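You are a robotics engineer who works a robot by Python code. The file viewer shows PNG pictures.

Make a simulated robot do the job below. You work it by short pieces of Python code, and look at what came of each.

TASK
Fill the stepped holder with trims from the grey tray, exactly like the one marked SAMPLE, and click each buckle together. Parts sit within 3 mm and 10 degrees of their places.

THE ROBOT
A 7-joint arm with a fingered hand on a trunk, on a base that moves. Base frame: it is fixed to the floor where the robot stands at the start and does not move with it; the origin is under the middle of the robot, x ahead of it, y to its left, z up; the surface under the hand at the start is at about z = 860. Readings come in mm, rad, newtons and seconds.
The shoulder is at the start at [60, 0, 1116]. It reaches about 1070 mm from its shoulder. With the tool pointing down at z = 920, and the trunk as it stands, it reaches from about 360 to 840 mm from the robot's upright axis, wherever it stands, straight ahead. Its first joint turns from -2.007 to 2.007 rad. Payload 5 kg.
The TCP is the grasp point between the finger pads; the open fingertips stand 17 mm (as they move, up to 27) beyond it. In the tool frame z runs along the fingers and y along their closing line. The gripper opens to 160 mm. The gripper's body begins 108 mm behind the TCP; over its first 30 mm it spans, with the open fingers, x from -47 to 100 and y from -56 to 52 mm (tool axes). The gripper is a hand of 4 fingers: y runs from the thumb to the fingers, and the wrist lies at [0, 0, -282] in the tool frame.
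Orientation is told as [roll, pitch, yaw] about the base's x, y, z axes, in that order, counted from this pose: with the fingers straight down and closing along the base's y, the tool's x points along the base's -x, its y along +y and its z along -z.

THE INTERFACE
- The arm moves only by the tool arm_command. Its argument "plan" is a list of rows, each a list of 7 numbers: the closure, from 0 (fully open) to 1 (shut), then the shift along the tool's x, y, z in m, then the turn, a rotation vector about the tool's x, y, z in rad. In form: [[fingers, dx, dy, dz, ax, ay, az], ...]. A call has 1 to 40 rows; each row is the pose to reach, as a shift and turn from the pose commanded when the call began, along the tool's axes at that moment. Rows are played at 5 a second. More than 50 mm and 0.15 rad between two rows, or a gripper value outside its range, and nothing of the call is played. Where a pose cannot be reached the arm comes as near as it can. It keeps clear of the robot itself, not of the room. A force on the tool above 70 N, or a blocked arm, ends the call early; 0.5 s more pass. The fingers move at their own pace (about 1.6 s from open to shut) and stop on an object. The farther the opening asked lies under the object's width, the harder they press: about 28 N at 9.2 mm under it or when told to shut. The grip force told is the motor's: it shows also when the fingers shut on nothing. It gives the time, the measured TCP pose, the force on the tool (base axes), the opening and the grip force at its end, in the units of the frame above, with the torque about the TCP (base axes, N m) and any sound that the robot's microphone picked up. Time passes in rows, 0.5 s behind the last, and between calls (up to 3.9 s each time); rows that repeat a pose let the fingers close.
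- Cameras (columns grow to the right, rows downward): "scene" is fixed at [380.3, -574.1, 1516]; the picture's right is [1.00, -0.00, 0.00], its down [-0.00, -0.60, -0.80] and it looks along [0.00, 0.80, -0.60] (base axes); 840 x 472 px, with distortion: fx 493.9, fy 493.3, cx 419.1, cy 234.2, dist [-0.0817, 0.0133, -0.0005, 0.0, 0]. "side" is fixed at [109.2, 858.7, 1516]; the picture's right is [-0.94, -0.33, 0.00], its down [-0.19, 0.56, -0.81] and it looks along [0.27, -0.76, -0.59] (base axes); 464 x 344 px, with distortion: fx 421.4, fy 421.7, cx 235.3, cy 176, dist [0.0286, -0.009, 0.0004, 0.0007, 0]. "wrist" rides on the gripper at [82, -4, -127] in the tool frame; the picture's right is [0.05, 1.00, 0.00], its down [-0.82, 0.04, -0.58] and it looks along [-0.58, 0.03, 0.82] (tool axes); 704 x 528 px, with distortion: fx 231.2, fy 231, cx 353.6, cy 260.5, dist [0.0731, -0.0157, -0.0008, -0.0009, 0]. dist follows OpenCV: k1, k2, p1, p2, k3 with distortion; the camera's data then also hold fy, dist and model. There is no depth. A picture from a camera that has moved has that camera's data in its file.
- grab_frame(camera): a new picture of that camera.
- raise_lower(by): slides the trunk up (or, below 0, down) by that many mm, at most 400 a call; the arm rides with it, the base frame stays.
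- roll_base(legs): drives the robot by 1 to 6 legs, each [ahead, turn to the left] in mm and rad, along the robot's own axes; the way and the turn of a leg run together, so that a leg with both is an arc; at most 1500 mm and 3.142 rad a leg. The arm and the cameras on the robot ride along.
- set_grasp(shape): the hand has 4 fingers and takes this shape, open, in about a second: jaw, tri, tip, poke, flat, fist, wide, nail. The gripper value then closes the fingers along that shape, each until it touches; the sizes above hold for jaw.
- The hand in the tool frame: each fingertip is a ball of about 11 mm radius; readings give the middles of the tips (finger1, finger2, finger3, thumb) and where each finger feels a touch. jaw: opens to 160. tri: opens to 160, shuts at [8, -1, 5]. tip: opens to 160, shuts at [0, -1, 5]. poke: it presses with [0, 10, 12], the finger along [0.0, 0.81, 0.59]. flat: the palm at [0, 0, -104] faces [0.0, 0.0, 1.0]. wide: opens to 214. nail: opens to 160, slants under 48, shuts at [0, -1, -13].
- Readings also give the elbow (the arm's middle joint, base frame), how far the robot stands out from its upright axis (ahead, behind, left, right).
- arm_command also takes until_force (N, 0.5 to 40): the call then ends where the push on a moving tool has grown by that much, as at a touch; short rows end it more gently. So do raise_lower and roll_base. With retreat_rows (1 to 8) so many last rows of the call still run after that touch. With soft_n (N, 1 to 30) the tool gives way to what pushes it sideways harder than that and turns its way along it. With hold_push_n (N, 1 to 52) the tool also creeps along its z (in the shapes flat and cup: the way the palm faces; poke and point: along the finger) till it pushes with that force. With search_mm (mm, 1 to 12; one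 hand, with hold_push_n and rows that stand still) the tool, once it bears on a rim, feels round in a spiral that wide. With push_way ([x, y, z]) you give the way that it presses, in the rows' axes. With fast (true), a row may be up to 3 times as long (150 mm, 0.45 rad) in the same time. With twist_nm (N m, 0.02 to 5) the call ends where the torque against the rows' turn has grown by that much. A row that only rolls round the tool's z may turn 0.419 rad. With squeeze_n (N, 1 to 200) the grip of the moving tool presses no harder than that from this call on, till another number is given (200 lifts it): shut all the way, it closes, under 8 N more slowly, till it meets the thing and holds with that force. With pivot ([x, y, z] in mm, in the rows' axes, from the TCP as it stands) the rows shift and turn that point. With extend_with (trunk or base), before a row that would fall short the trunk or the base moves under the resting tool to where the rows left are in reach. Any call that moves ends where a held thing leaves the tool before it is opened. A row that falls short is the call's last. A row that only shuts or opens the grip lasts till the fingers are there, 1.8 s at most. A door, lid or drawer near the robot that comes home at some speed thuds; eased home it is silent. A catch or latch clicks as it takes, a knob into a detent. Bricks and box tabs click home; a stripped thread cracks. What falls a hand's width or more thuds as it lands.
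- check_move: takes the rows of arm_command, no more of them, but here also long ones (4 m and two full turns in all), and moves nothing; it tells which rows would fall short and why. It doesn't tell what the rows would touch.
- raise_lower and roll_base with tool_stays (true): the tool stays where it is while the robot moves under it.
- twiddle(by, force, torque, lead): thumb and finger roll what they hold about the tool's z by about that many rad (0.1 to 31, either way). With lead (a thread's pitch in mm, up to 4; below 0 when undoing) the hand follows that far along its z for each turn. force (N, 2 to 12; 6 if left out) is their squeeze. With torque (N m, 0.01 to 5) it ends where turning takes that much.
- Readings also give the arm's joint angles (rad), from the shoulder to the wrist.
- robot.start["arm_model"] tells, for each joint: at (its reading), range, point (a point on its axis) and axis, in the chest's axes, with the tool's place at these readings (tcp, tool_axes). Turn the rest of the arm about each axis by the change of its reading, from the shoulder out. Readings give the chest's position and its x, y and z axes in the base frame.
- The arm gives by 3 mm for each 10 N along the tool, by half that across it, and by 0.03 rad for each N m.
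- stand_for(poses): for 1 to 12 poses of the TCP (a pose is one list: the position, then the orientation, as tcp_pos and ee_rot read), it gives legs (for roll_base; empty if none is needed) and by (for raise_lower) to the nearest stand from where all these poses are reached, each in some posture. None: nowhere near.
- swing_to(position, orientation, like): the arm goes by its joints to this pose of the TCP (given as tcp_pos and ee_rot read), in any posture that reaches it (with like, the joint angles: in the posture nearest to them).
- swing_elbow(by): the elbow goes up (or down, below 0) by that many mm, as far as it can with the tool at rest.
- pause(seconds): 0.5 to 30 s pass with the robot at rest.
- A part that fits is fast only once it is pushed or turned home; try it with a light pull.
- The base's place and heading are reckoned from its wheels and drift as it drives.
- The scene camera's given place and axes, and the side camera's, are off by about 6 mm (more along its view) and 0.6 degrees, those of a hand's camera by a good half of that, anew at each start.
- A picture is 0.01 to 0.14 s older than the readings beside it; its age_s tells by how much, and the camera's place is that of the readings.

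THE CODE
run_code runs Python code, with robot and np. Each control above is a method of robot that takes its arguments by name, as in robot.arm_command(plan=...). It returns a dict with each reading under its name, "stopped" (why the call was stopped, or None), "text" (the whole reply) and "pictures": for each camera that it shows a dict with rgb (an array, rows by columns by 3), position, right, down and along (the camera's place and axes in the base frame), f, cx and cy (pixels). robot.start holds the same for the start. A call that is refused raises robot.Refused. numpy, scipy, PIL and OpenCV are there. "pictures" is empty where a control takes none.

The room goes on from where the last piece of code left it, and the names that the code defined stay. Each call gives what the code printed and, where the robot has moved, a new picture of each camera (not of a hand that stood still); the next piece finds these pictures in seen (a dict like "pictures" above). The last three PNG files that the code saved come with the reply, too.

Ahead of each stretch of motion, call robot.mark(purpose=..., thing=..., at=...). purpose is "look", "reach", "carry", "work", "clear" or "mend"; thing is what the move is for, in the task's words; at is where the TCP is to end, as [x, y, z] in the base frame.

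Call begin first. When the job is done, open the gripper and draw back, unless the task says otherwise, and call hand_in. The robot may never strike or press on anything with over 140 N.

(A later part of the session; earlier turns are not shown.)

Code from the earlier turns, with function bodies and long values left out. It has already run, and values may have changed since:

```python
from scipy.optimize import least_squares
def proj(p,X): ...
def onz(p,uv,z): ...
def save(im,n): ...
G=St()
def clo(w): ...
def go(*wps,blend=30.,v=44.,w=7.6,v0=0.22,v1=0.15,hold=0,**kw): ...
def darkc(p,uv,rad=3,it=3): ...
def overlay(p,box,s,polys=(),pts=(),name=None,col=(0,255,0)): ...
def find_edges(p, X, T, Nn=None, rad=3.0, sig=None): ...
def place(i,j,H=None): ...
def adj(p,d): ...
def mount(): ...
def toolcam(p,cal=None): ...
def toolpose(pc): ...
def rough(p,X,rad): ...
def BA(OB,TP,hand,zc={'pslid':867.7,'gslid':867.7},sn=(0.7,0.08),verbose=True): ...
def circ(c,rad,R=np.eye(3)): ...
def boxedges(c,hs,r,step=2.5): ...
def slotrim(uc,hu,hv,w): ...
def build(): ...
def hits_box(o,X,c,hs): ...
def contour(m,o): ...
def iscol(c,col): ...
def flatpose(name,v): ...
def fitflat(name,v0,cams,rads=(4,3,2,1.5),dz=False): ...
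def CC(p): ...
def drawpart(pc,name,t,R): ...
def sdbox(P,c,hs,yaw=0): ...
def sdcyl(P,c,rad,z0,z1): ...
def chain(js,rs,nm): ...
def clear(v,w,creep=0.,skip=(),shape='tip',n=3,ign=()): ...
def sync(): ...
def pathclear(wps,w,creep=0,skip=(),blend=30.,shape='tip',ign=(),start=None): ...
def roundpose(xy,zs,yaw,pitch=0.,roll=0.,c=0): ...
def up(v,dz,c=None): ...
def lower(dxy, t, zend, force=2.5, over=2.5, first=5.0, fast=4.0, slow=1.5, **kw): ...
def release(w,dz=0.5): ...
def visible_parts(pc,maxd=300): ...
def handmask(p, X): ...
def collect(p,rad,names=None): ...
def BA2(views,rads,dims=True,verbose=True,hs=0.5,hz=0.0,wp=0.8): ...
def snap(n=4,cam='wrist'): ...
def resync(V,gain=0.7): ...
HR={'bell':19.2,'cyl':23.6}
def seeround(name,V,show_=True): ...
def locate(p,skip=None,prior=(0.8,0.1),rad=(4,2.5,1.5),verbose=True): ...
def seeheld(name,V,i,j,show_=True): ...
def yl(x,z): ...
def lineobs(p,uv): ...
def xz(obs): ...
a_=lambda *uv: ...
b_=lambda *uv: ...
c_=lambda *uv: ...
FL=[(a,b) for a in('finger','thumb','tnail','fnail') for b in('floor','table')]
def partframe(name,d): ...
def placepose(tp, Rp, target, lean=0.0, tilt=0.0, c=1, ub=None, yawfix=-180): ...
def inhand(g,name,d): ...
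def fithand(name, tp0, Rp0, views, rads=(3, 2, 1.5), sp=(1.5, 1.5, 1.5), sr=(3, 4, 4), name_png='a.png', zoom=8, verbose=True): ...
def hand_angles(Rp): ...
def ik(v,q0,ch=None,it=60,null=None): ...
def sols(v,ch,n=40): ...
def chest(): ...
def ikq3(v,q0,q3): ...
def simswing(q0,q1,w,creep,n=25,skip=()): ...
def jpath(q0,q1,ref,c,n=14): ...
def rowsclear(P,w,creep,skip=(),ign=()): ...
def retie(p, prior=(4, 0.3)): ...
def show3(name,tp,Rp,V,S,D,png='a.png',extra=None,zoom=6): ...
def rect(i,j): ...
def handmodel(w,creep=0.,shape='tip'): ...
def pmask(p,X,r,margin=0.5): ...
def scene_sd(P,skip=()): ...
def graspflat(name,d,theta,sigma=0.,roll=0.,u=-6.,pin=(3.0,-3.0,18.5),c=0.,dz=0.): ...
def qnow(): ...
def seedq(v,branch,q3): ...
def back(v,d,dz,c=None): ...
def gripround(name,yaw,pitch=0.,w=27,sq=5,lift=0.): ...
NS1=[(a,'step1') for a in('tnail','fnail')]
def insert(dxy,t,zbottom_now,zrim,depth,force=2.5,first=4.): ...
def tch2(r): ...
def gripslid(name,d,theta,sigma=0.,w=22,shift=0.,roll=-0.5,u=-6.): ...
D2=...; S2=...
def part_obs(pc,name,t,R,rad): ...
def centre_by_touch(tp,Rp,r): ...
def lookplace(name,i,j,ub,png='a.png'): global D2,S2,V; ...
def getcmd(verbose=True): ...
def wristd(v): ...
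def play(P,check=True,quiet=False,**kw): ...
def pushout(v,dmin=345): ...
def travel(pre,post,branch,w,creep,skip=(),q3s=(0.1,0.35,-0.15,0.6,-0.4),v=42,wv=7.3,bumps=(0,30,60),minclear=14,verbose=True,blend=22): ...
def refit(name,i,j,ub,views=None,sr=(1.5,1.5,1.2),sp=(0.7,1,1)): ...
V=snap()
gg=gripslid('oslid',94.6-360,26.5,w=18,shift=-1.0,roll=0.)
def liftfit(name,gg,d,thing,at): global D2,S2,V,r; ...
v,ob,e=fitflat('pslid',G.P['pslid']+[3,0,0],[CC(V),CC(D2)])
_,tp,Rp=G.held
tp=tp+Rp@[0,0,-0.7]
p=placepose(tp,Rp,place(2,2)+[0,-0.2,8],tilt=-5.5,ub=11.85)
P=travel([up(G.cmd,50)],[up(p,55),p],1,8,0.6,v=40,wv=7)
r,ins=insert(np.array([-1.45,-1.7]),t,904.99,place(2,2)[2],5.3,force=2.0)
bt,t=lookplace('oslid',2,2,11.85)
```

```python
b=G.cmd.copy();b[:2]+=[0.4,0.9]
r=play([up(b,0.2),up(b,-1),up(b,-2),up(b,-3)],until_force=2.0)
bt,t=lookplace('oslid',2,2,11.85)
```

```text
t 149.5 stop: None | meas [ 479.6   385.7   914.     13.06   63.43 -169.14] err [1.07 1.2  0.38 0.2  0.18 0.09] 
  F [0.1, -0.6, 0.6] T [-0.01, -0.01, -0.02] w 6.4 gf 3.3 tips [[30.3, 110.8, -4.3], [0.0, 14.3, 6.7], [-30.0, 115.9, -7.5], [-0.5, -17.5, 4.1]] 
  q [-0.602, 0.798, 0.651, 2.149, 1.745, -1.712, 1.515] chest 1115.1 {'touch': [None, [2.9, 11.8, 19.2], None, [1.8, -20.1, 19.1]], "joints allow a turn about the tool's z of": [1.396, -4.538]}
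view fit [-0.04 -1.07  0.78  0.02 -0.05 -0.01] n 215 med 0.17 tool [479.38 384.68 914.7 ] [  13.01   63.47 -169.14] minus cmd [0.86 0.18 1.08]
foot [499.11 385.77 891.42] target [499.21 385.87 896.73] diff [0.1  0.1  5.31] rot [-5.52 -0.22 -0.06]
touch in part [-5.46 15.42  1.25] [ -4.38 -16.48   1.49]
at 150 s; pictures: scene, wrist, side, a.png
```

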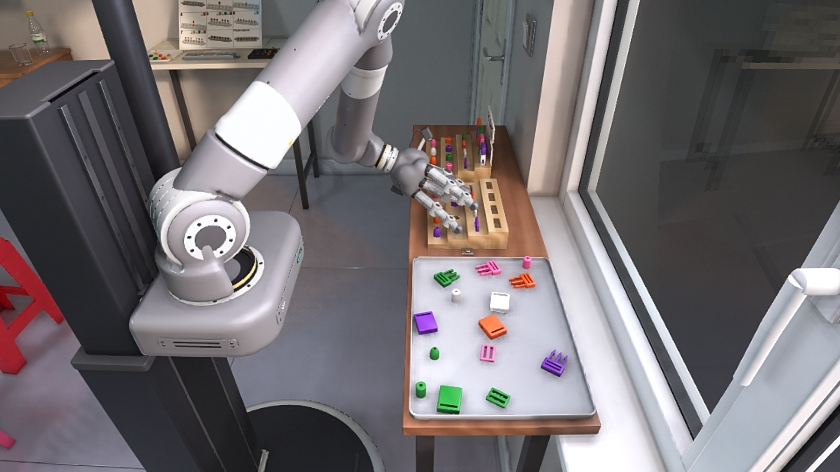

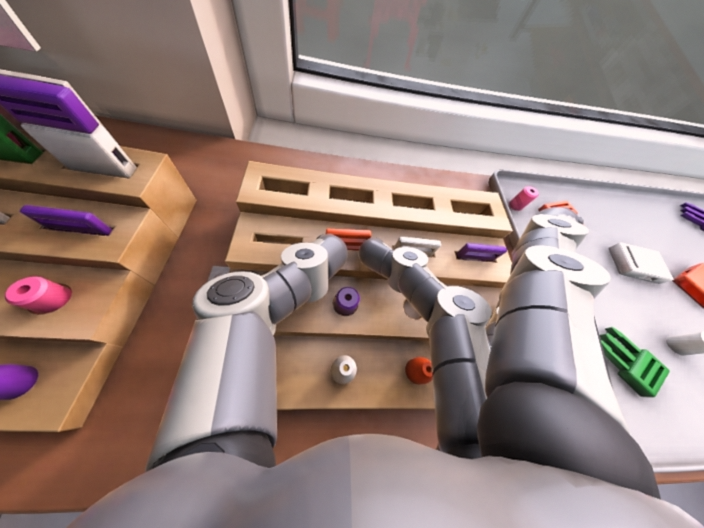

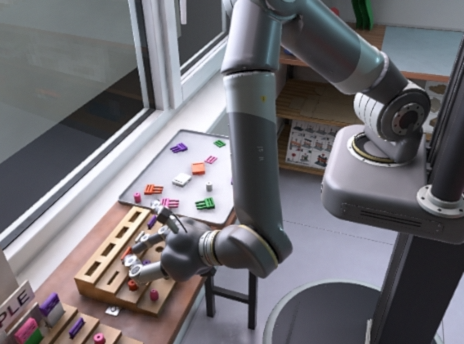

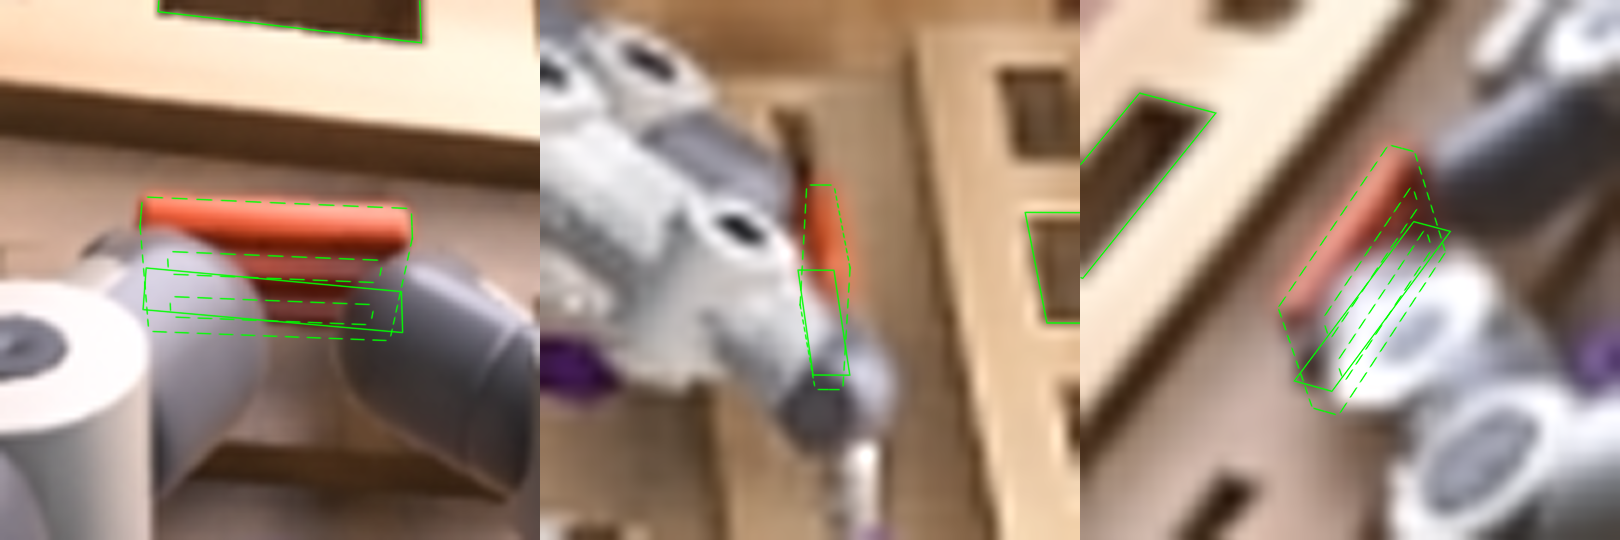

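```python
G.placed['oslid']=(2,2)
robot.mark(purpose='clear',thing='orange slider',at=back(G.cmd,15,50)[:3].tolist())
r=play([up(G.cmd,0,clo(17))]*2+[back(G.cmd,2,0.5,clo(17))],quiet=True)
for sg in(0,-4,-7):
    g=graspflat('gslid',-121.7,28,sg,0,c=clo(22),dz=0.5);print(sg,clear(g,22,0,['gslid'],ign=FL),clear(g,8,0.3,['gslid'],ign=FL,n=2))
g=graspflat('gslid',-121.7,28,-6,0,c=clo(22),dz=0.5)
P=travel([back(G.cmd,8,15),back(G.cmd,10,60,clo(19))],[up(g,75),up(g,14)],2,20,0.2);print(P[-1])
robot.mark(purpose='reach',thing='green slider',at=g[:3].tolist())
r=play(P);V=snap();print(resync(V));pc=CC(V)
v,ob,e=fitflat('gslid',G.P['gslid'],[pc]);print(v,G.P['gslid'],e,len(ob[0][1]))
a=overlay(V,(290,190,420,290),6,drawpart(pc,'gslid',*flatpose('gslid',v)))
D2=snap(4,'side');b=overlay(D2,(90,200,190,290),600/90);save(np.hstack([a,b]),'a.png')
```

```text
0 [(0.5, 'idle+', 'rim'), (8.5, 'idle+', 'floor'), (12.8, 'idle+', 'table')] [(-2.7, 'idle+', 'rim'), (4.0, 'idle+', 'floor')]
-4 [(0.1, 'idle+', 'rim'), (8.7, 'idle+', 'floor'), (12.8, 'idle+', 'table')] [(-4.6, 'idle+', 'rim'), (4.0, 'idle+', 'floor')]
-7 [(2.6, 'idle+', 'rim'), (10.5, 'idle+', 'floor'), (12.8, 'idle+', 'table')] [(-2.6, 'idle+', 'rim'), (5.3, 'idle+', 'floor')]
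travel q3 0.1 straight 0.4 bump 30 (28.7, 'tnail', 'step3') rows 24 wrist min 376
[ 508.08 -114.79  898.59    0.    -28.   -127.7     0.86]
t 156.3 stop: None | meas [ 508.6  -114.9   898.9    -0.06  -28.02 -127.94] err [ 0.52 -0.11  0.31 -0.06 -0.02 -0.24] 
  F [0.4, -0.4, 0.2] T [0.01, 0.0, 0.02] w 21.3 gf 0.0 tips [[30.2, 122.9, -13.2], [0.0, 21.7, 7.5], [-30.3, 125.7, -14.7], [-0.1, -22.6, 4.3]] 
  q [0.024, 0.572, 0.005, 1.861, -0.794, 1.25, 0.586] chest 1114.8 {"joints allow a turn about the tool's z of": [4.189, -3.665]}
[-0.09  0.24  0.  ]
[ 497.04 -124.88 -121.89    0.  ] [ 498.86 -122.84 -121.73] 0.26858340032719397 82
at 156 s; pictures: scene, wrist, side, a.png
```

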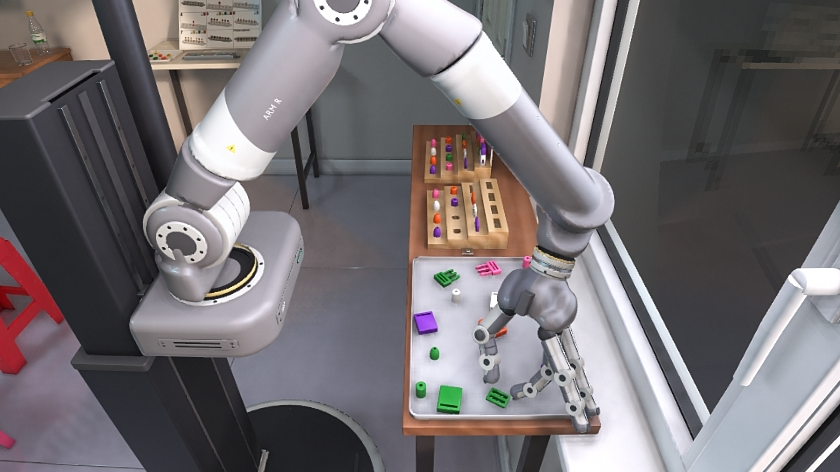

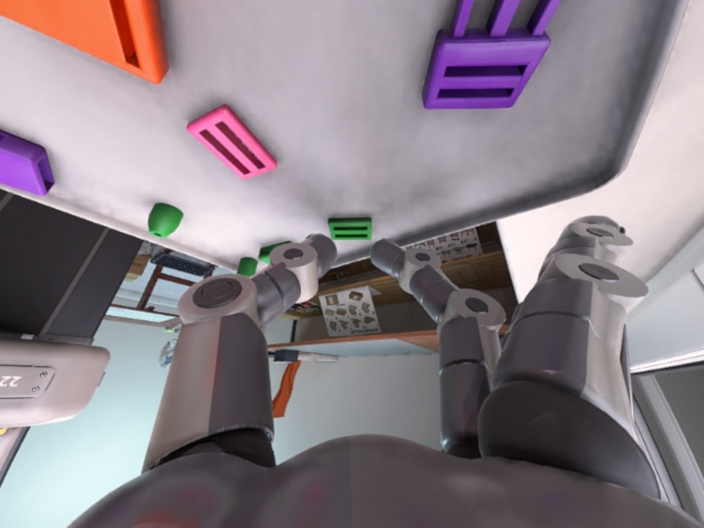

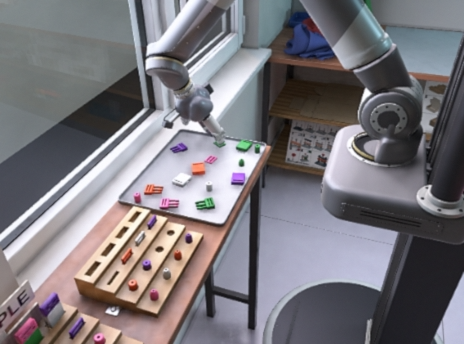

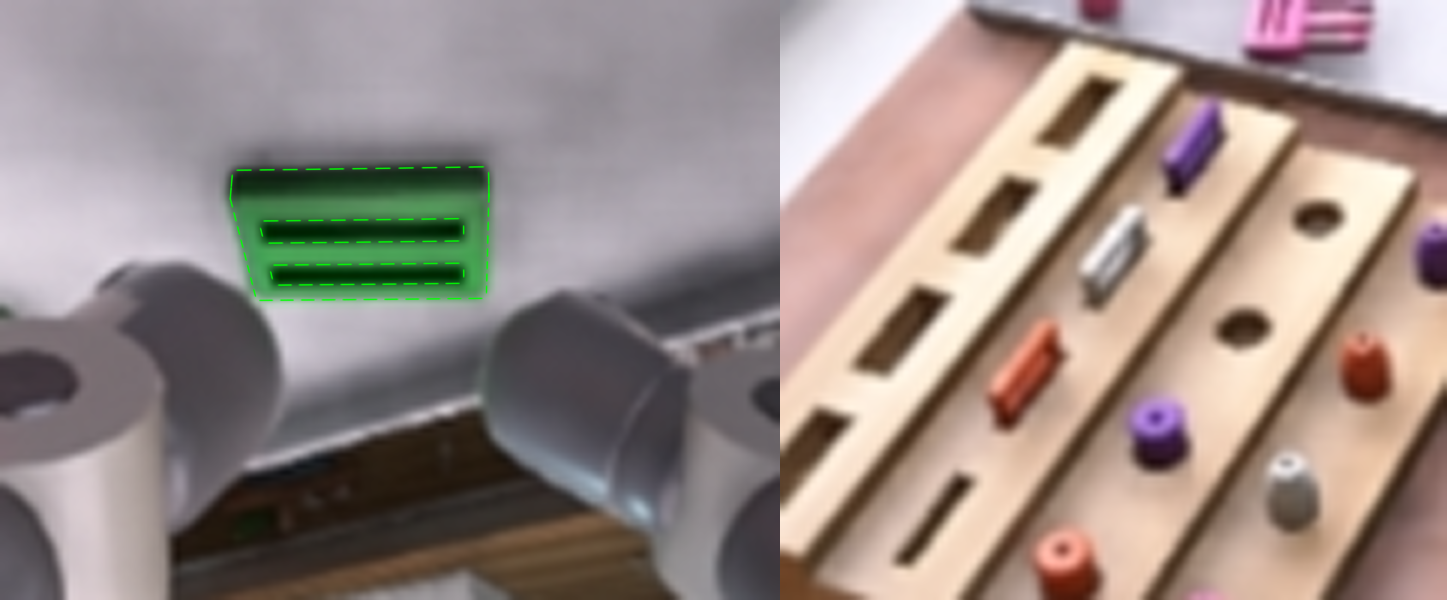

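```python
G.P['gslid']=np.array([498.0,-123.9,-121.8])
for sg in(4,6,8):
    g=graspflat('gslid',-121.8,27,sg,0,c=clo(22),dz=0.5);print(sg,clear(g,22,0,['gslid'],ign=FL),clear(g,8,0.3,['gslid'],ign=FL,n=2))
def gripslid(name,d,theta,sigma=0.,w=22,shift=0.,roll=-0.5,u=-6.):
    g=graspflat(name,d,theta,sigma,roll,u=u,pin=(3.0,-3.0+shift,18.5),c=clo(w));h=G.cmd[2]-g[2]
    P=[up(g,z) for z in(h-1.5,h-4,h-7,5,3,1.5,0,-1.5,-3,-4.5)]
    for k,f_ in enumerate((0.3,0.7)): P[k][[0,1,3,4,5]]=(G.cmd*(1-f_)+g*f_)[[0,1,3,4,5]]
    r=play(P,until_force=2.0)
    G.cmd[:2]=g[:2];G.cmd[2]=0.5*(r['tcp_pos'][2]+g[2]) if r['stopped'] else G.cmd[2];print('planned z',g[2])
    if not r['stopped'] or r['tcp_pos'][2]>g[2]+3: return None
    b=up(G.cmd,0.5);r=play([b,up(b,0,1)],squeeze_n=3)
    tc_=tch2(r)
    if tc_ is None or abs(np.linalg.norm(tc_[0]-tc_[1])-31.5)>3: print('check grip');return None
    gg=G.cmd.copy();gg[2]=g[2]+1.6;gg[5]=d;return gg
robot.mark(purpose='reach',thing='green slider',at=[507,-115,884])
gg=gripslid('gslid',-121.8,27,sigma=6,w=23,roll=0.)
if gg is not None: liftfit('gslid',gg,-121.8,'green slider',[482,438,914])
```

```text
4 [(2.2, 'idle+', 'rim'), (9.2, 'idle+', 'floor'), (13.4, 'idle+', 'table')] [(1.3, 'idle+', 'rim'), (4.6, 'idle+', 'floor')]
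6 [(1.8, 'idle+', 'rim'), (9.2, 'idle+', 'floor'), (13.4, 'idle+', 'table')] [(0.7, 'idle+', 'rim'), (4.6, 'idle+', 'floor')]
8 [(1.6, 'idle+', 'rim'), (9.2, 'idle+', 'floor'), (13.4, 'idle+', 'table')] [(0.5, 'idle+', 'rim'), (4.6, 'idle+', 'floor')]
t 158.7 stop: stopped in row 10: the force on the tool changed by as much as was asked; the commanded pose now lies on the row's line, as far along as the tool got | meas [ 506.8  -114.1   884.1    -0.06  -27.1  -115.91] err [ 0.    0.    0.   -0.06 -0.1  -0.11] 
  F [0.3, 0.1, 1.4] T [0.0, 0.0, -0.03] w 22.6 gf 0.0 tips [[30.2, 122.9, -13.2], [0.0, 21.7, 7.5], [-30.3, 125.7, -14.7], [0.0, -23.8, 4.3]] 
  q [0.016, 0.546, 0.023, 1.95, -0.843, 1.105, 0.546] chest 1114.8 {'touch': [None, None, None, [6.7, -25.9, 18.3]], "joints allow a turn about the tool's z of": [4.189, -3.665], 'stopped in row 10': "the force on the tool changed by as much as was asked; the commanded pose now lies on the row's line, as far along as the tool got"}
planned z 884.1537896891991
t 159.8 stop: None | meas [ 507.4  -113.6   886.7     0.06  -27.1  -115.91] err [ 1.05  1.35  2.07  0.06 -0.1  -0.11] 
  F [-0.3, 0.4, 2.1] T [0.02, 0.06, -0.04] w 5.0 gf 3.3 tips [[30.2, 122.9, -13.2], [0.3, 15.4, 6.7], [-30.1, 123.8, -13.8], [-0.2, -18.2, 4.7]] 
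  q [0.016, 0.543, 0.023, 1.95, -0.843, 1.108, 0.543] chest 1114.8 {'touch': [None, [6.2, 12.4, 18.1], None, [0.8, -19.2, 18.1]], "joints allow a turn about the tool's z of": [4.189, -3.665]}
t 161.5 stop: None | meas [ 507.1  -113.4   914.4     0.    -27.04 -115.79] err [ 0.75  1.55 -0.23  0.   -0.04  0.01] 
  F [-1.2, -0.1, 0.7] T [0.04, 0.0, 0.0] w 5.6 gf 3.0 tips [[30.1, 112.9, -4.7], [-0.5, 14.1, 6.4], [-30.7, 111.4, -4.7], [-0.2, -18.2, 4.7]] 
  q [0.016, 0.49, 0.023, 1.944, -0.84, 1.169, 0.487] chest 1114.8 {'touch': [None, [4.8, 12.1, 19.0], None, [1.6, -20.0, 19.3]], "joints allow a turn about the tool's z of": [4.363, -3.665]}
[-2.3  -3.95 21.93] [  0. -27.   0.]
in-hand change [-0.06 -0.28 -0.24 -0.27 -2.19 -0.91] sd [0.7  0.36 0.44 0.9  0.77 1.11] n [36, 52, 1] cam off [ 0.79 -0.46  0.03 -0.04 -0.02  0.  ]
[-2.14 -4.23 22.11] [  0.31 -24.81   0.78]
touch in part [-7.86 16.21 -0.  ]
touch in part [ -4.32 -15.84   0.91]
at 161 s; pictures: scene, wrist, side, a.png
```

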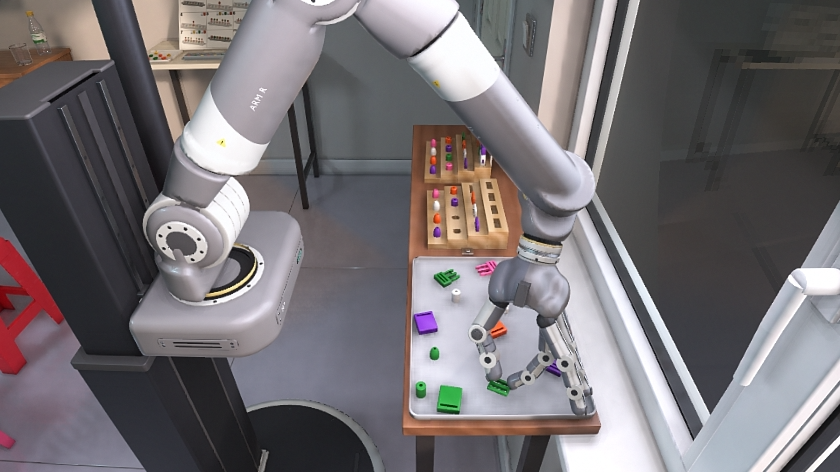

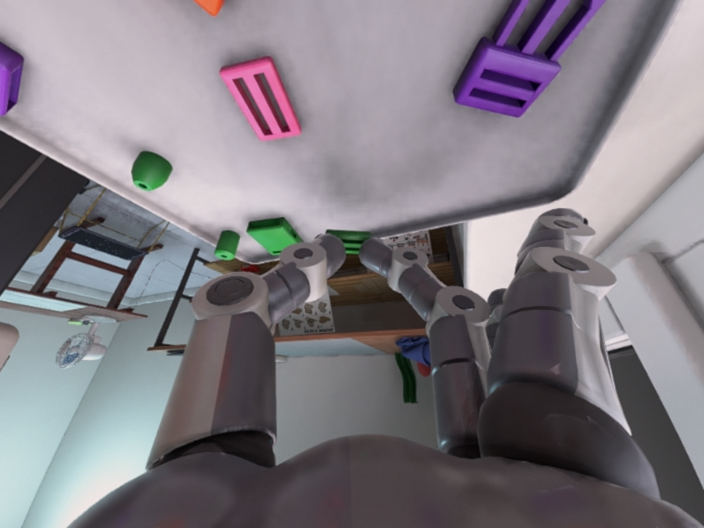

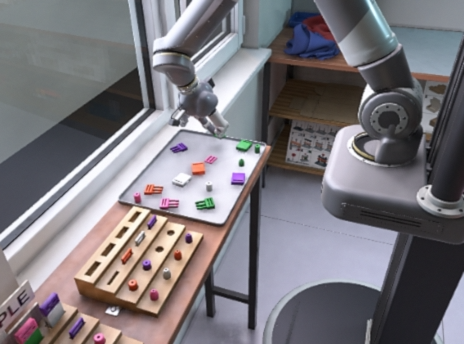

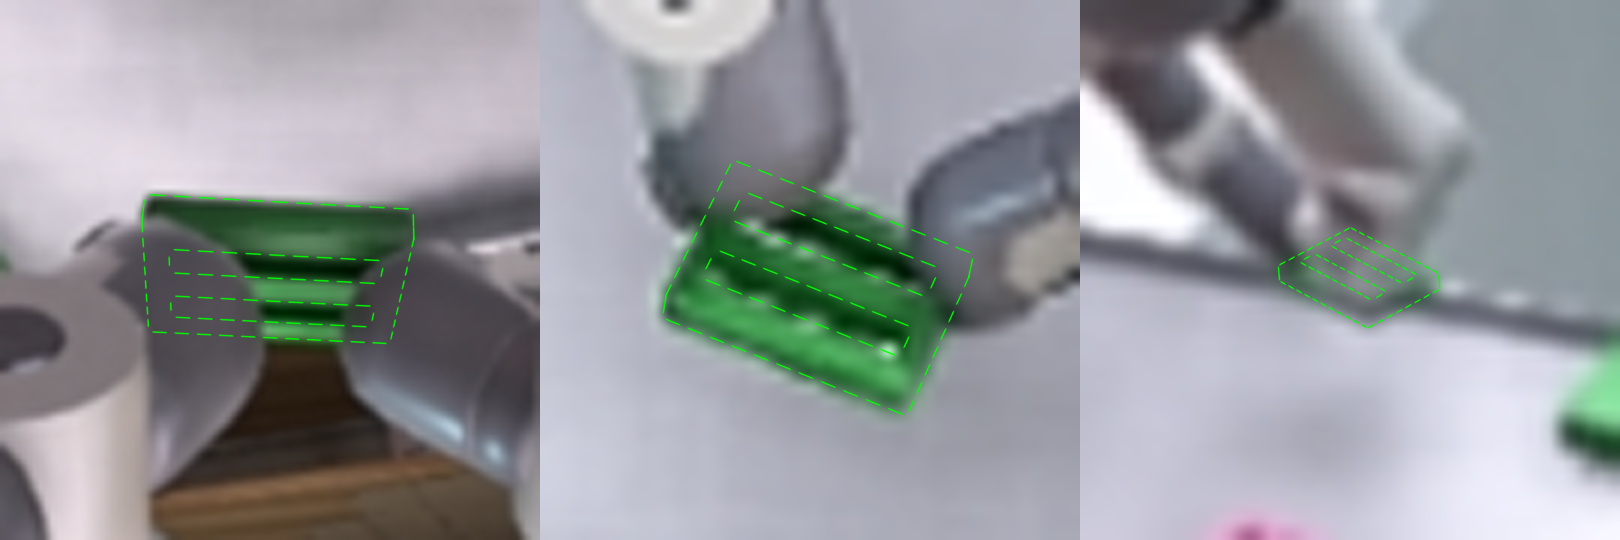

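```python
_,tp,Rp=G.held;tp=tp+Rp@[0,0,-0.5];G.held=('gslid',tp,Rp)
p=placepose(tp,Rp,place(2,3)+[-1,-0.8,8],tilt=-5.2,ub=11.85);print(p,clear(up(p,-13),8,0.62,n=4),clear(up(p,-13),18,0.3,n=3))
P=travel([up(G.cmd,50)],[up(p,55),p],1,8,0.6,v=40,wv=7)
r=play(P);bt,t=lookplace('gslid',2,3,11.85);keep=G.held;bt2,t=refit('gslid',2,3,11.85)
```

```text
[ 478.63  435.18  928.13   14.32   64.52 -167.44    1.  ] [(2.7, 'thumb', 'step2'), (5.1, 'idle-', 'step1'), (11.1, 'idle-', 'Hobell'), (11.7, 'thumb', 'Hocyl')] [(2.2, 'thumb', 'step2'), (8.2, 'idle-', 'step1'), (8.4, 'finger', 'Hoslid')]
travel q3 0.1 straight 0.7 bump 0 (36.8, 'tnail', 'step3') rows 23 wrist min 337
t 166.6 stop: None | meas [ 479.7   435.1   928.8    14.09   64.52 -167.65] err [ 1.07 -0.08  0.67 -0.22 -0.01 -0.2 ] 
  F [0.2, -0.2, 0.7] T [0.0, 0.03, 0.0] w 5.6 gf 3.1 tips [[30.6, 111.7, -5.1], [-0.2, 13.4, 7.5], [-30.7, 111.4, -4.7], [-0.2, -16.5, 4.8]] 
  q [-0.56, 0.901, 0.789, 2.018, 1.789, -1.876, 1.466] chest 1114.9 {'touch': [None, [3.6, 11.2, 18.8], None, [2.9, -21.2, 19.0]], "joints allow a turn about the tool's z of": [1.571, -4.538]}
view fit [ 1.21 -1.63  0.13 -0.02 -0.04 -0.08] n 176 med 0.15 tool [481.23 433.59 928.66] [  14.2    64.55 -167.56] minus cmd [ 2.6  -1.59  0.53]
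foot [500.94 435.41 905.27] target [499.33 437.78 896.73] diff [-1.61  2.37 -8.54] rot [-5.14 -0.   -0.01]
touch in part [-6.84 15.32  1.18] [ -5.61 -17.06   1.13]
in-hand change [ 0.23  0.54 -0.18  0.33 -0.07 -0.33] sd [0.7  0.43 0.59 1.36 1.47 1.26] n [10] cam off []
foot [501.11 435.79 905.  ] diff [-1.78  1.99 -8.28] rot [-4.81  0.05 -0.35]
at 167 s; pictures: scene, wrist, side, a.png, b.png
```

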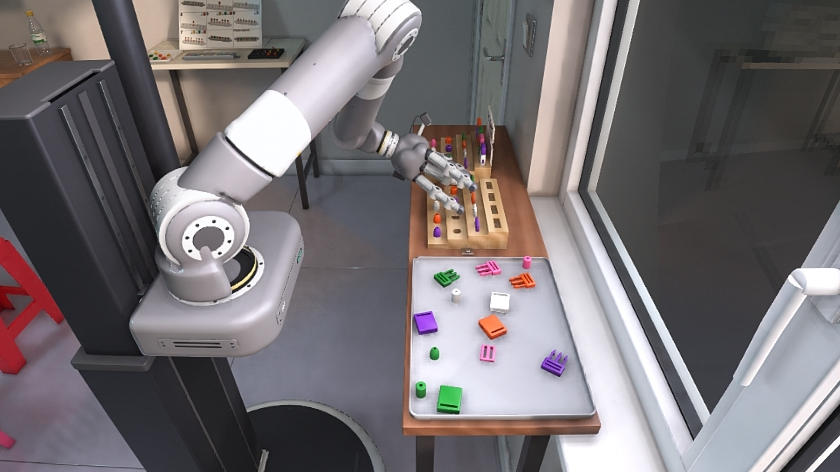

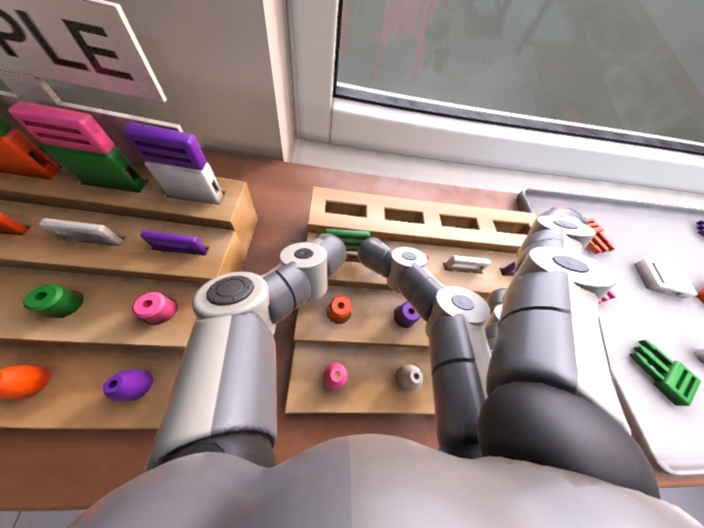

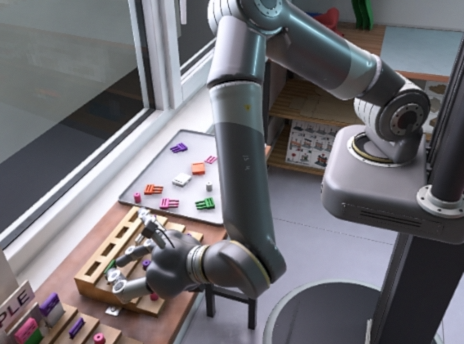

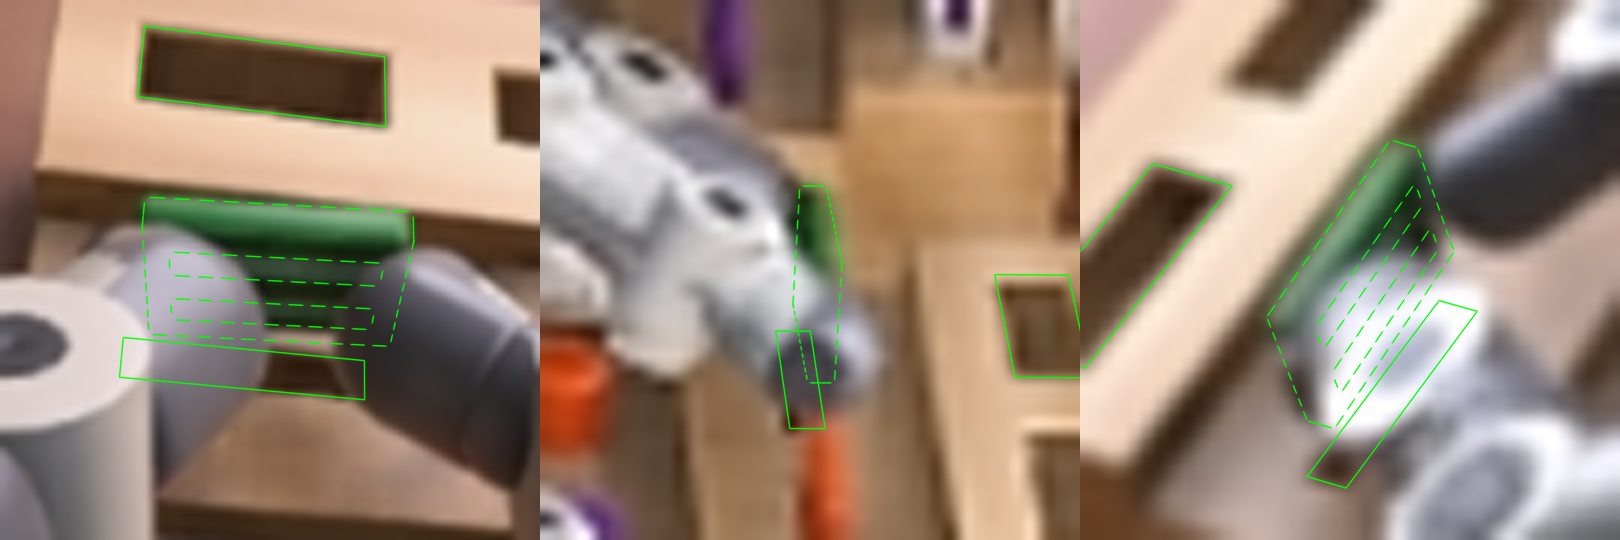

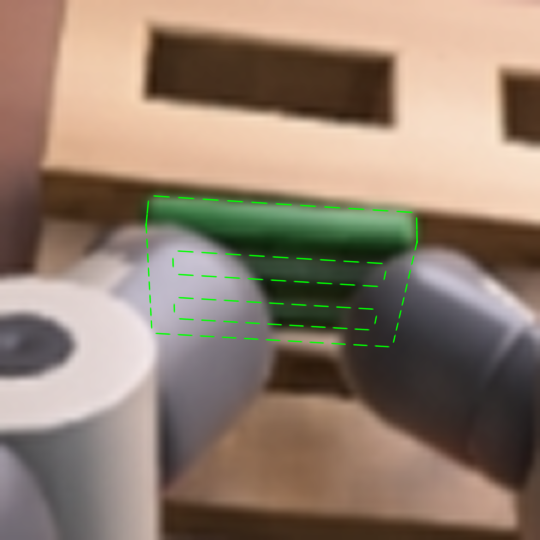

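```python
r,ins=insert(np.array([-2.3,1.9]),t,905.1,place(2,3)[2],5.3,force=2.0)
bt,t=lookplace('gslid',2,3,11.85)
```

```text
t 168.1 stop: stopped in row 5: the force on the tool changed by as much as was asked; the commanded pose now lies on the row's line, as far along as the tool got | meas [ 478.1   437.3   920.3    13.98   64.4  -167.65] err [ 0.    0.    0.   -0.34 -0.12 -0.2 ] 
  F [1.2, -0.5, 0.7] T [-0.05, 0.01, 0.0] w 5.9 gf 3.2 tips [[30.6, 111.7, -5.1], [-0.2, 13.4, 7.5], [-30.7, 111.4, -4.7], [-0.2, -16.5, 4.8]] 
  q [-0.579, 0.916, 0.777, 2.009, 1.791, -1.878, 1.478] chest 1114.9 {'touch': [None, [3.8, 11.3, 19.3], None, [3.5, -20.7, 18.9]], "joints allow a turn about the tool's z of": [1.571, -4.538], 'stopped in row 5': "the force on the tool changed by as much as was asked; the commanded pose now lies on the row's line, as far along as the tool got"}
inserted 0.4
view fit [-0.   -0.66  0.61 -0.04 -0.05 -0.12] n 173 med 0.15 tool [477.82 436.76 920.92] [  14.09   64.41 -167.65] minus cmd [ 1.49 -0.32  1.59]
foot [497.63 438.96 897.21] target [499.33 437.78 896.73] diff [ 1.7  -1.19 -0.48] rot [-4.79  0.2  -0.32]
touch in part [-7.14 15.72  0.74] [ -6.34 -16.27   1.26]
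at 168 s; pictures: scene, wrist, side, a.png
```

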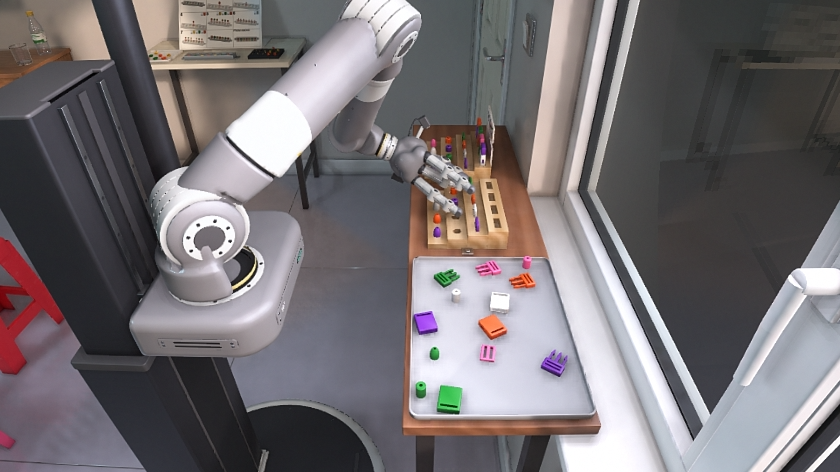

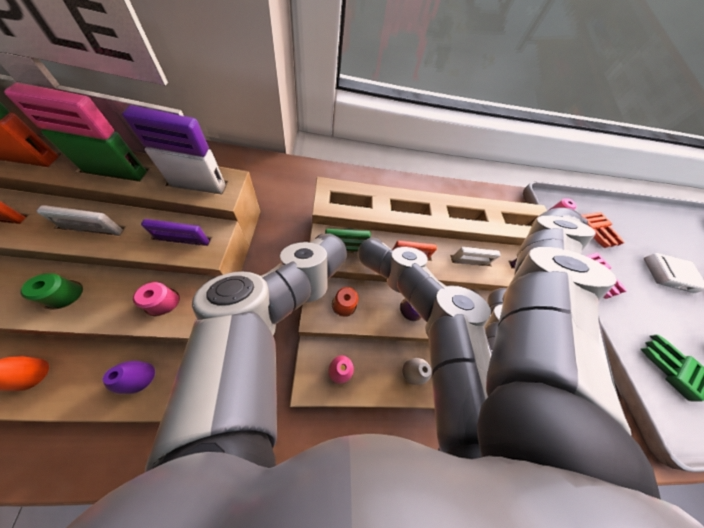

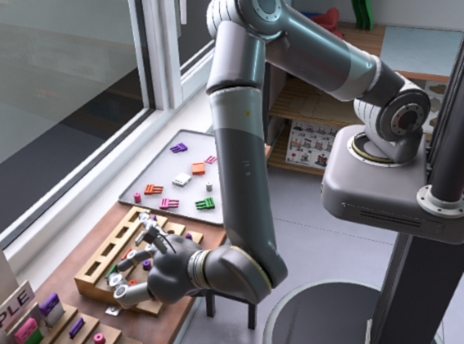

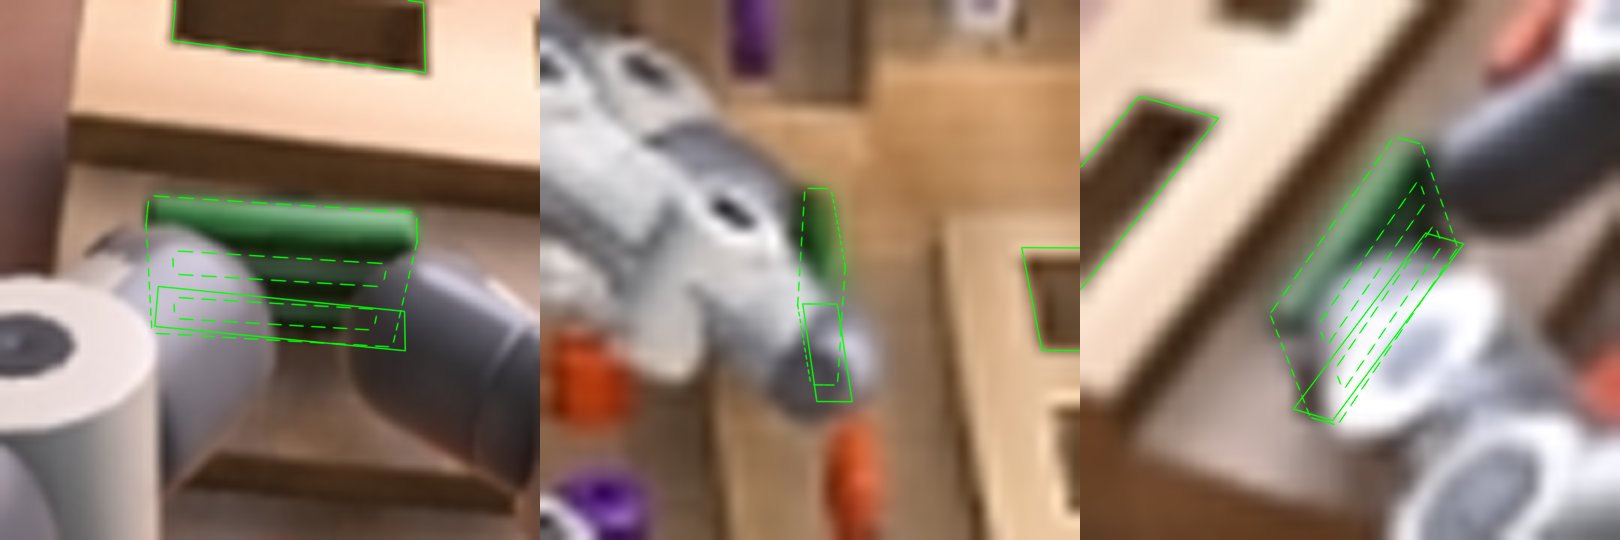

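```python
robot.mark(purpose='carry',thing='green slider',at=[479,436,915])
b=G.cmd.copy();b[:2]+=[1.0,-1.3]
r=play([up(0.5*(b+G.cmd),1.0),up(b,1.0),up(b,0),up(b,-1.3),up(b,-2.6),up(b,-3.9),up(b,-5.2),up(b,-6.0)],until_force=2.0)
bt,t=lookplace('gslid',2,3,11.85)
```

```text
t 170.1 stop: None | meas [ 477.5   436.    915.1    13.98   64.52 -167.65] err [ 0.17  0.22  1.77 -0.34 -0.01 -0.2 ] 
  F [0.8, -0.2, -0.9] T [0.0, 0.02, -0.01] w 5.9 gf 2.9 tips [[30.6, 111.7, -5.1], [-0.2, 13.4, 7.5], [-30.7, 111.4, -4.7], [-0.2, -16.5, 4.8]] 
  q [-0.585, 0.925, 0.766, 2.009, 1.782, -1.874, 1.485] chest 1114.9 {'touch': [None, [3.9, 12.2, 18.8], None, [3.4, -20.3, 19.3]], "joints allow a turn about the tool's z of": [1.571, -4.538]}
view fit [ 1.42 -0.66  0.23 -0.06 -0.02 -0.06] n 178 med 0.17 tool [478.57 435.8  915.51] [  14.     64.47 -167.71] minus cmd [1.24 0.01 2.18]
foot [498.41 438.03 891.82] target [499.33 437.78 896.73] diff [ 0.93 -0.25  4.91] rot [-4.75  0.15 -0.31]
touch in part [-7.45 16.61  1.15] [ -6.09 -15.87   0.93]
at 170 s; pictures: scene, wrist, side, a.png
```

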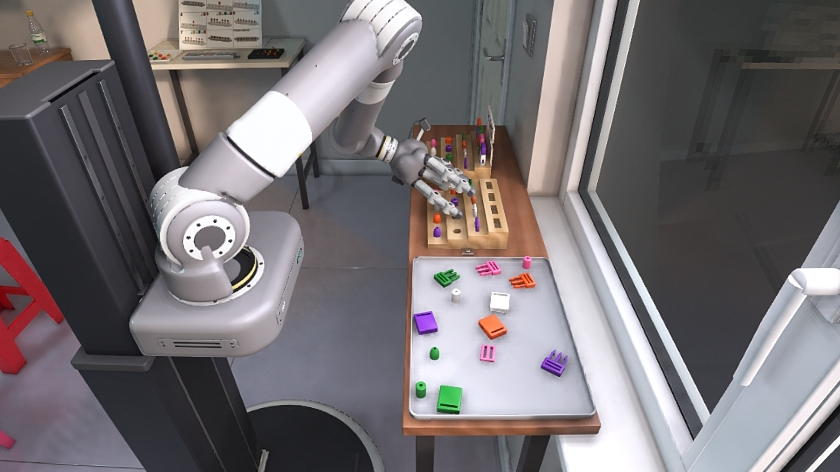

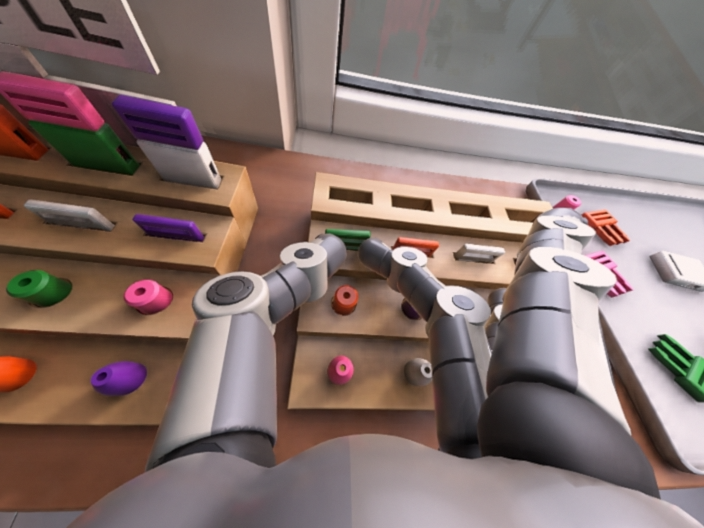

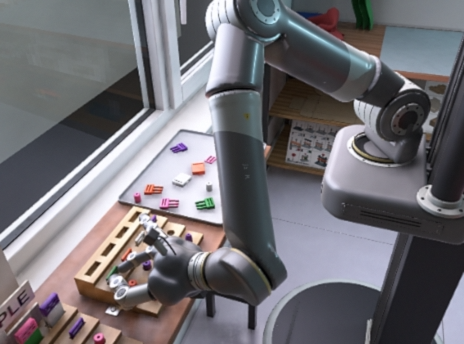

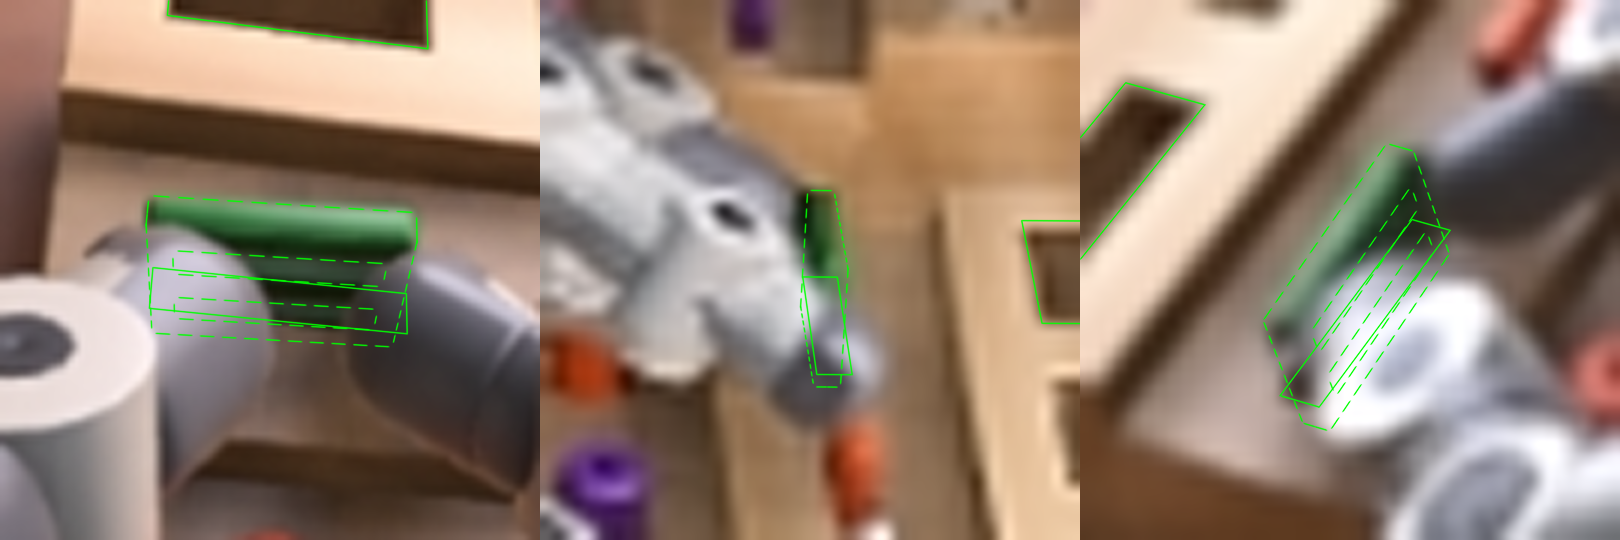

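```python
G.placed['gslid']=(2,3)
robot.mark(purpose='clear',thing='green slider',at=back(G.cmd,15,50)[:3].tolist())
r=play([up(G.cmd,0,clo(17))]*2+[back(G.cmd,2,0.5,clo(17))],quiet=True)
def seeround(name,V,show_=True):
    h=HR[name[1:]];pc=CC(V);t,R=toolpose(pc);off=G.cmd[:3]-t;zt=G.floor+h
    uv=proj(pc,[*G.Rr[name],zt]);uv=darkc(V,uv,4.5);uv=darkc(V,uv,4);X=onz(pc,uv,zt)
    print(name,'seen',X,'off',off,'moved',X[:2]-G.Rr[name]);mv=np.linalg.norm(X[:2]-G.Rr[name]);G.Rr[name]=0.5*(X[:2]+G.Rr[name])+off[:2] if mv<3 else X[:2]+off[:2]
    if show_: overlay(V,(uv[0]-70,uv[1]-50,uv[0]+70,uv[1]+50),4,[proj(pc,circ([X[0],X[1],zt-h],7.5))],[uv],name='b.png')
    return mv
def seecyl(name,V,j):
    # axis from the silhouette (colour edges) and the touch points
    a,b=tch2(V['r']);mid=(a+b)/2;pc,t,R=locate(V);zb=t[2]-G.gz;c=(t+R@mid)[:2];c0=c.copy()
    for rd in(3,2,1.5):
        v=pc['position'][:2]-c;an=np.arctan2(v[1],v[0]);X=[];T=[];N=[]
        for da in np.linspace(-1.35,1.35,15):
            for sgn,z in((0,zb+0.4),(np.pi,zb+23.2)):
                e=np.array([np.cos(an+da+sgn),np.sin(an+da+sgn),0]);X.append(e*7.4+[0,0,z]);T.append([-e[1],e[0],0]);N.append(e)
        for sg in(-1,1):
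            for z in np.linspace(zb+1,zb+10,6): e=np.array([-np.sin(an),np.cos(an),0])*sg;X.append(e*7.6+[0,0,z]);T.append([0,0,1]);N.append(e)
        X,T,N=map(lambda a:np.array(a,float),(X,T,N));uv,n,st,ci,co=find_edges(pc,X+[*c,0],T,N,rd)
        ok=(st>8)&iscol(ci,name[0])&~iscol(co,name[0]);X,uv,n=X[ok],uv[ok],n[ok]
        c=least_squares(lambda c:np.r_[((proj(pc,X+[*c,0])-uv)*n).sum(1)/0.6,(c-c0)/0.8],c,loss='cauchy').x
    tgt=place(1,j);print('axis',c,'touch',c0,'n',len(X),'target',tgt)
    u=proj(pc,[*c,zb+12]);overlay(V,(u[0]-45,u[1]-35,u[0]+45,u[1]+35),7,[proj(pc,circ([*c,zb],7.5)),proj(pc,circ([*c,zb+23.6],7.3)),proj(pc,circ(tgt,8.5))],name='a.png')
    return tgt[:2]-c,t
g=up(roundpose(G.Rr['pcyl'],G.floor,-90,0,c=clo(26)),7);print(clear(g,26,0.2,['pcyl']))
P=travel([back(G.cmd,8,15),back(G.cmd,10,60,clo(22))],[up(g,75),up(g,24)],2,24,0.2)
robot.mark(purpose='reach',thing='pink cord lock',at=g[:3].tolist())
r=play(P);V=snap();print(resync(V));mv=seeround('pcyl',V)
if mv<3 and gripround('pcyl',G.cmd[5],0,w=26,sq=3,lift=6.5):
    del G.Rr['pcyl']
    p=up(roundpose(place(1,0),place(1,0)[2],-180,0,c=1),7);wps=[up(G.cmd,70),up(p,55),up(p,10)]
    print(pathclear(wps,11,0.6,blend=35,ign=FL),clear(up(p,-7),12,0.6,n=3,ign=NS1),clear(up(p,-7),21,0.3,n=3,ign=NS1))
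    robot.mark(purpose='carry',thing='pink cord lock',at=up(p,-7)[:3].tolist())
    r=go(*wps,blend=35);V=snap();dxy,t=seecyl('pcyl',V,0);print(dxy)
```

```text
[(7.5, 'tnail', 'floor'), (10.2, 'thumb', 'rim'), (11.7, 'tnail', 'table')]
travel q3 0.1 straight 1 bump 0 (27.6, 'idle-', 'Hvslid') rows 22 wrist min 333
t 176.5 stop: None | meas [593.9  190.6  917.1    0.     0.11 -90.13] err [-1.21  1.41  1.97  0.    0.11 -0.13] 
  F [0.4, -0.9, 0.3] T [-0.01, 0.01, 0.01] w 24.7 gf 0.1 tips [[29.8, 123.9, -15.3], [0.1, 22.3, 6.5], [-29.8, 125.9, -14.6], [0.1, -26.2, 3.8]] 
  q [0.068, 0.635, 0.548, 1.696, -0.688, 1.082, 0.346] chest 1114.6 {"joints allow a turn about the tool's z of": [4.538, -3.491]}
[-0.72  1.39  1.32]
pcyl seen [591.55 188.16 887.83] off [ 0.31 -0.59 -0.56] moved [-2.06 -1.33]
t 179.1 stop: None | meas [596.8  188.6  890.8    0.     0.11 -90.01] err [ 2.41  0.67  0.17  0.    0.11 -0.01] 
  F [0.0, -0.7, 0.5] T [-0.04, 0.01, 0.01] w 9.7 gf 2.7 tips [[29.6, 115.3, -6.9], [0.0, 16.0, 7.0], [-30.1, 114.7, -7.5], [0.7, -18.3, 4.2]] 
  q [0.061, 0.67, 0.531, 1.712, -0.691, 1.023, 0.374] chest 1114.5 {'touch': [None, [0.2, 8.2, 6.2], None, [-0.3, -7.2, 4.7]], "joints allow a turn about the tool's z of": [4.363, -3.665]}
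((10.9, 'thumb', 'rim'), [594.0, 188.0, 891.0, 0.0, 0.0, -90.0]) [(2.7, 'finger', 'step1'), (9.6, 'thumb', 'step2'), (18.9, 'tnail', 'step0')] [(2.7, 'finger', 'step1'), (9.6, 'thumb', 'step2'), (18.9, 'tnail', 'step0')]
t 183.0 stop: None | meas [ 458.7   279.9   920.9     0.06    0.06 -179.74] err [ 2.   -0.75 -1.41  0.06  0.06  0.26] 
  F [-0.5, 0.5, -0.4] T [-0.01, -0.02, 0.02] w 9.8 gf 3.4 tips [[29.9, 110.9, -5.2], [0.0, 16.0, 7.0], [-30.0, 110.4, -4.9], [0.7, -18.3, 4.2]] 
  q [-0.309, 0.414, 0.358, 1.981, -0.443, 0.913, 2.108] chest 1114.8 {'touch': [None, [-0.3, 8.9, 5.7], None, [-0.4, -8.1, 5.3]], "joints allow a turn about the tool's z of": [2.967, -5.585]}
view fit [-0.29 -0.7   0.31 -0.23 -0.19 -0.05] n 239 med 0.2 tool [458.4  279.26 921.44] [   0.3     0.19 -179.77] minus cmd [ 1.7  -1.39 -0.87]
axis [459.21 279.77] touch [458.07 278.83] n 30 target [457.   282.15 885.41]
[-2.22  2.39]
at 183 s; pictures: scene, wrist, side, b.png, a.png
```

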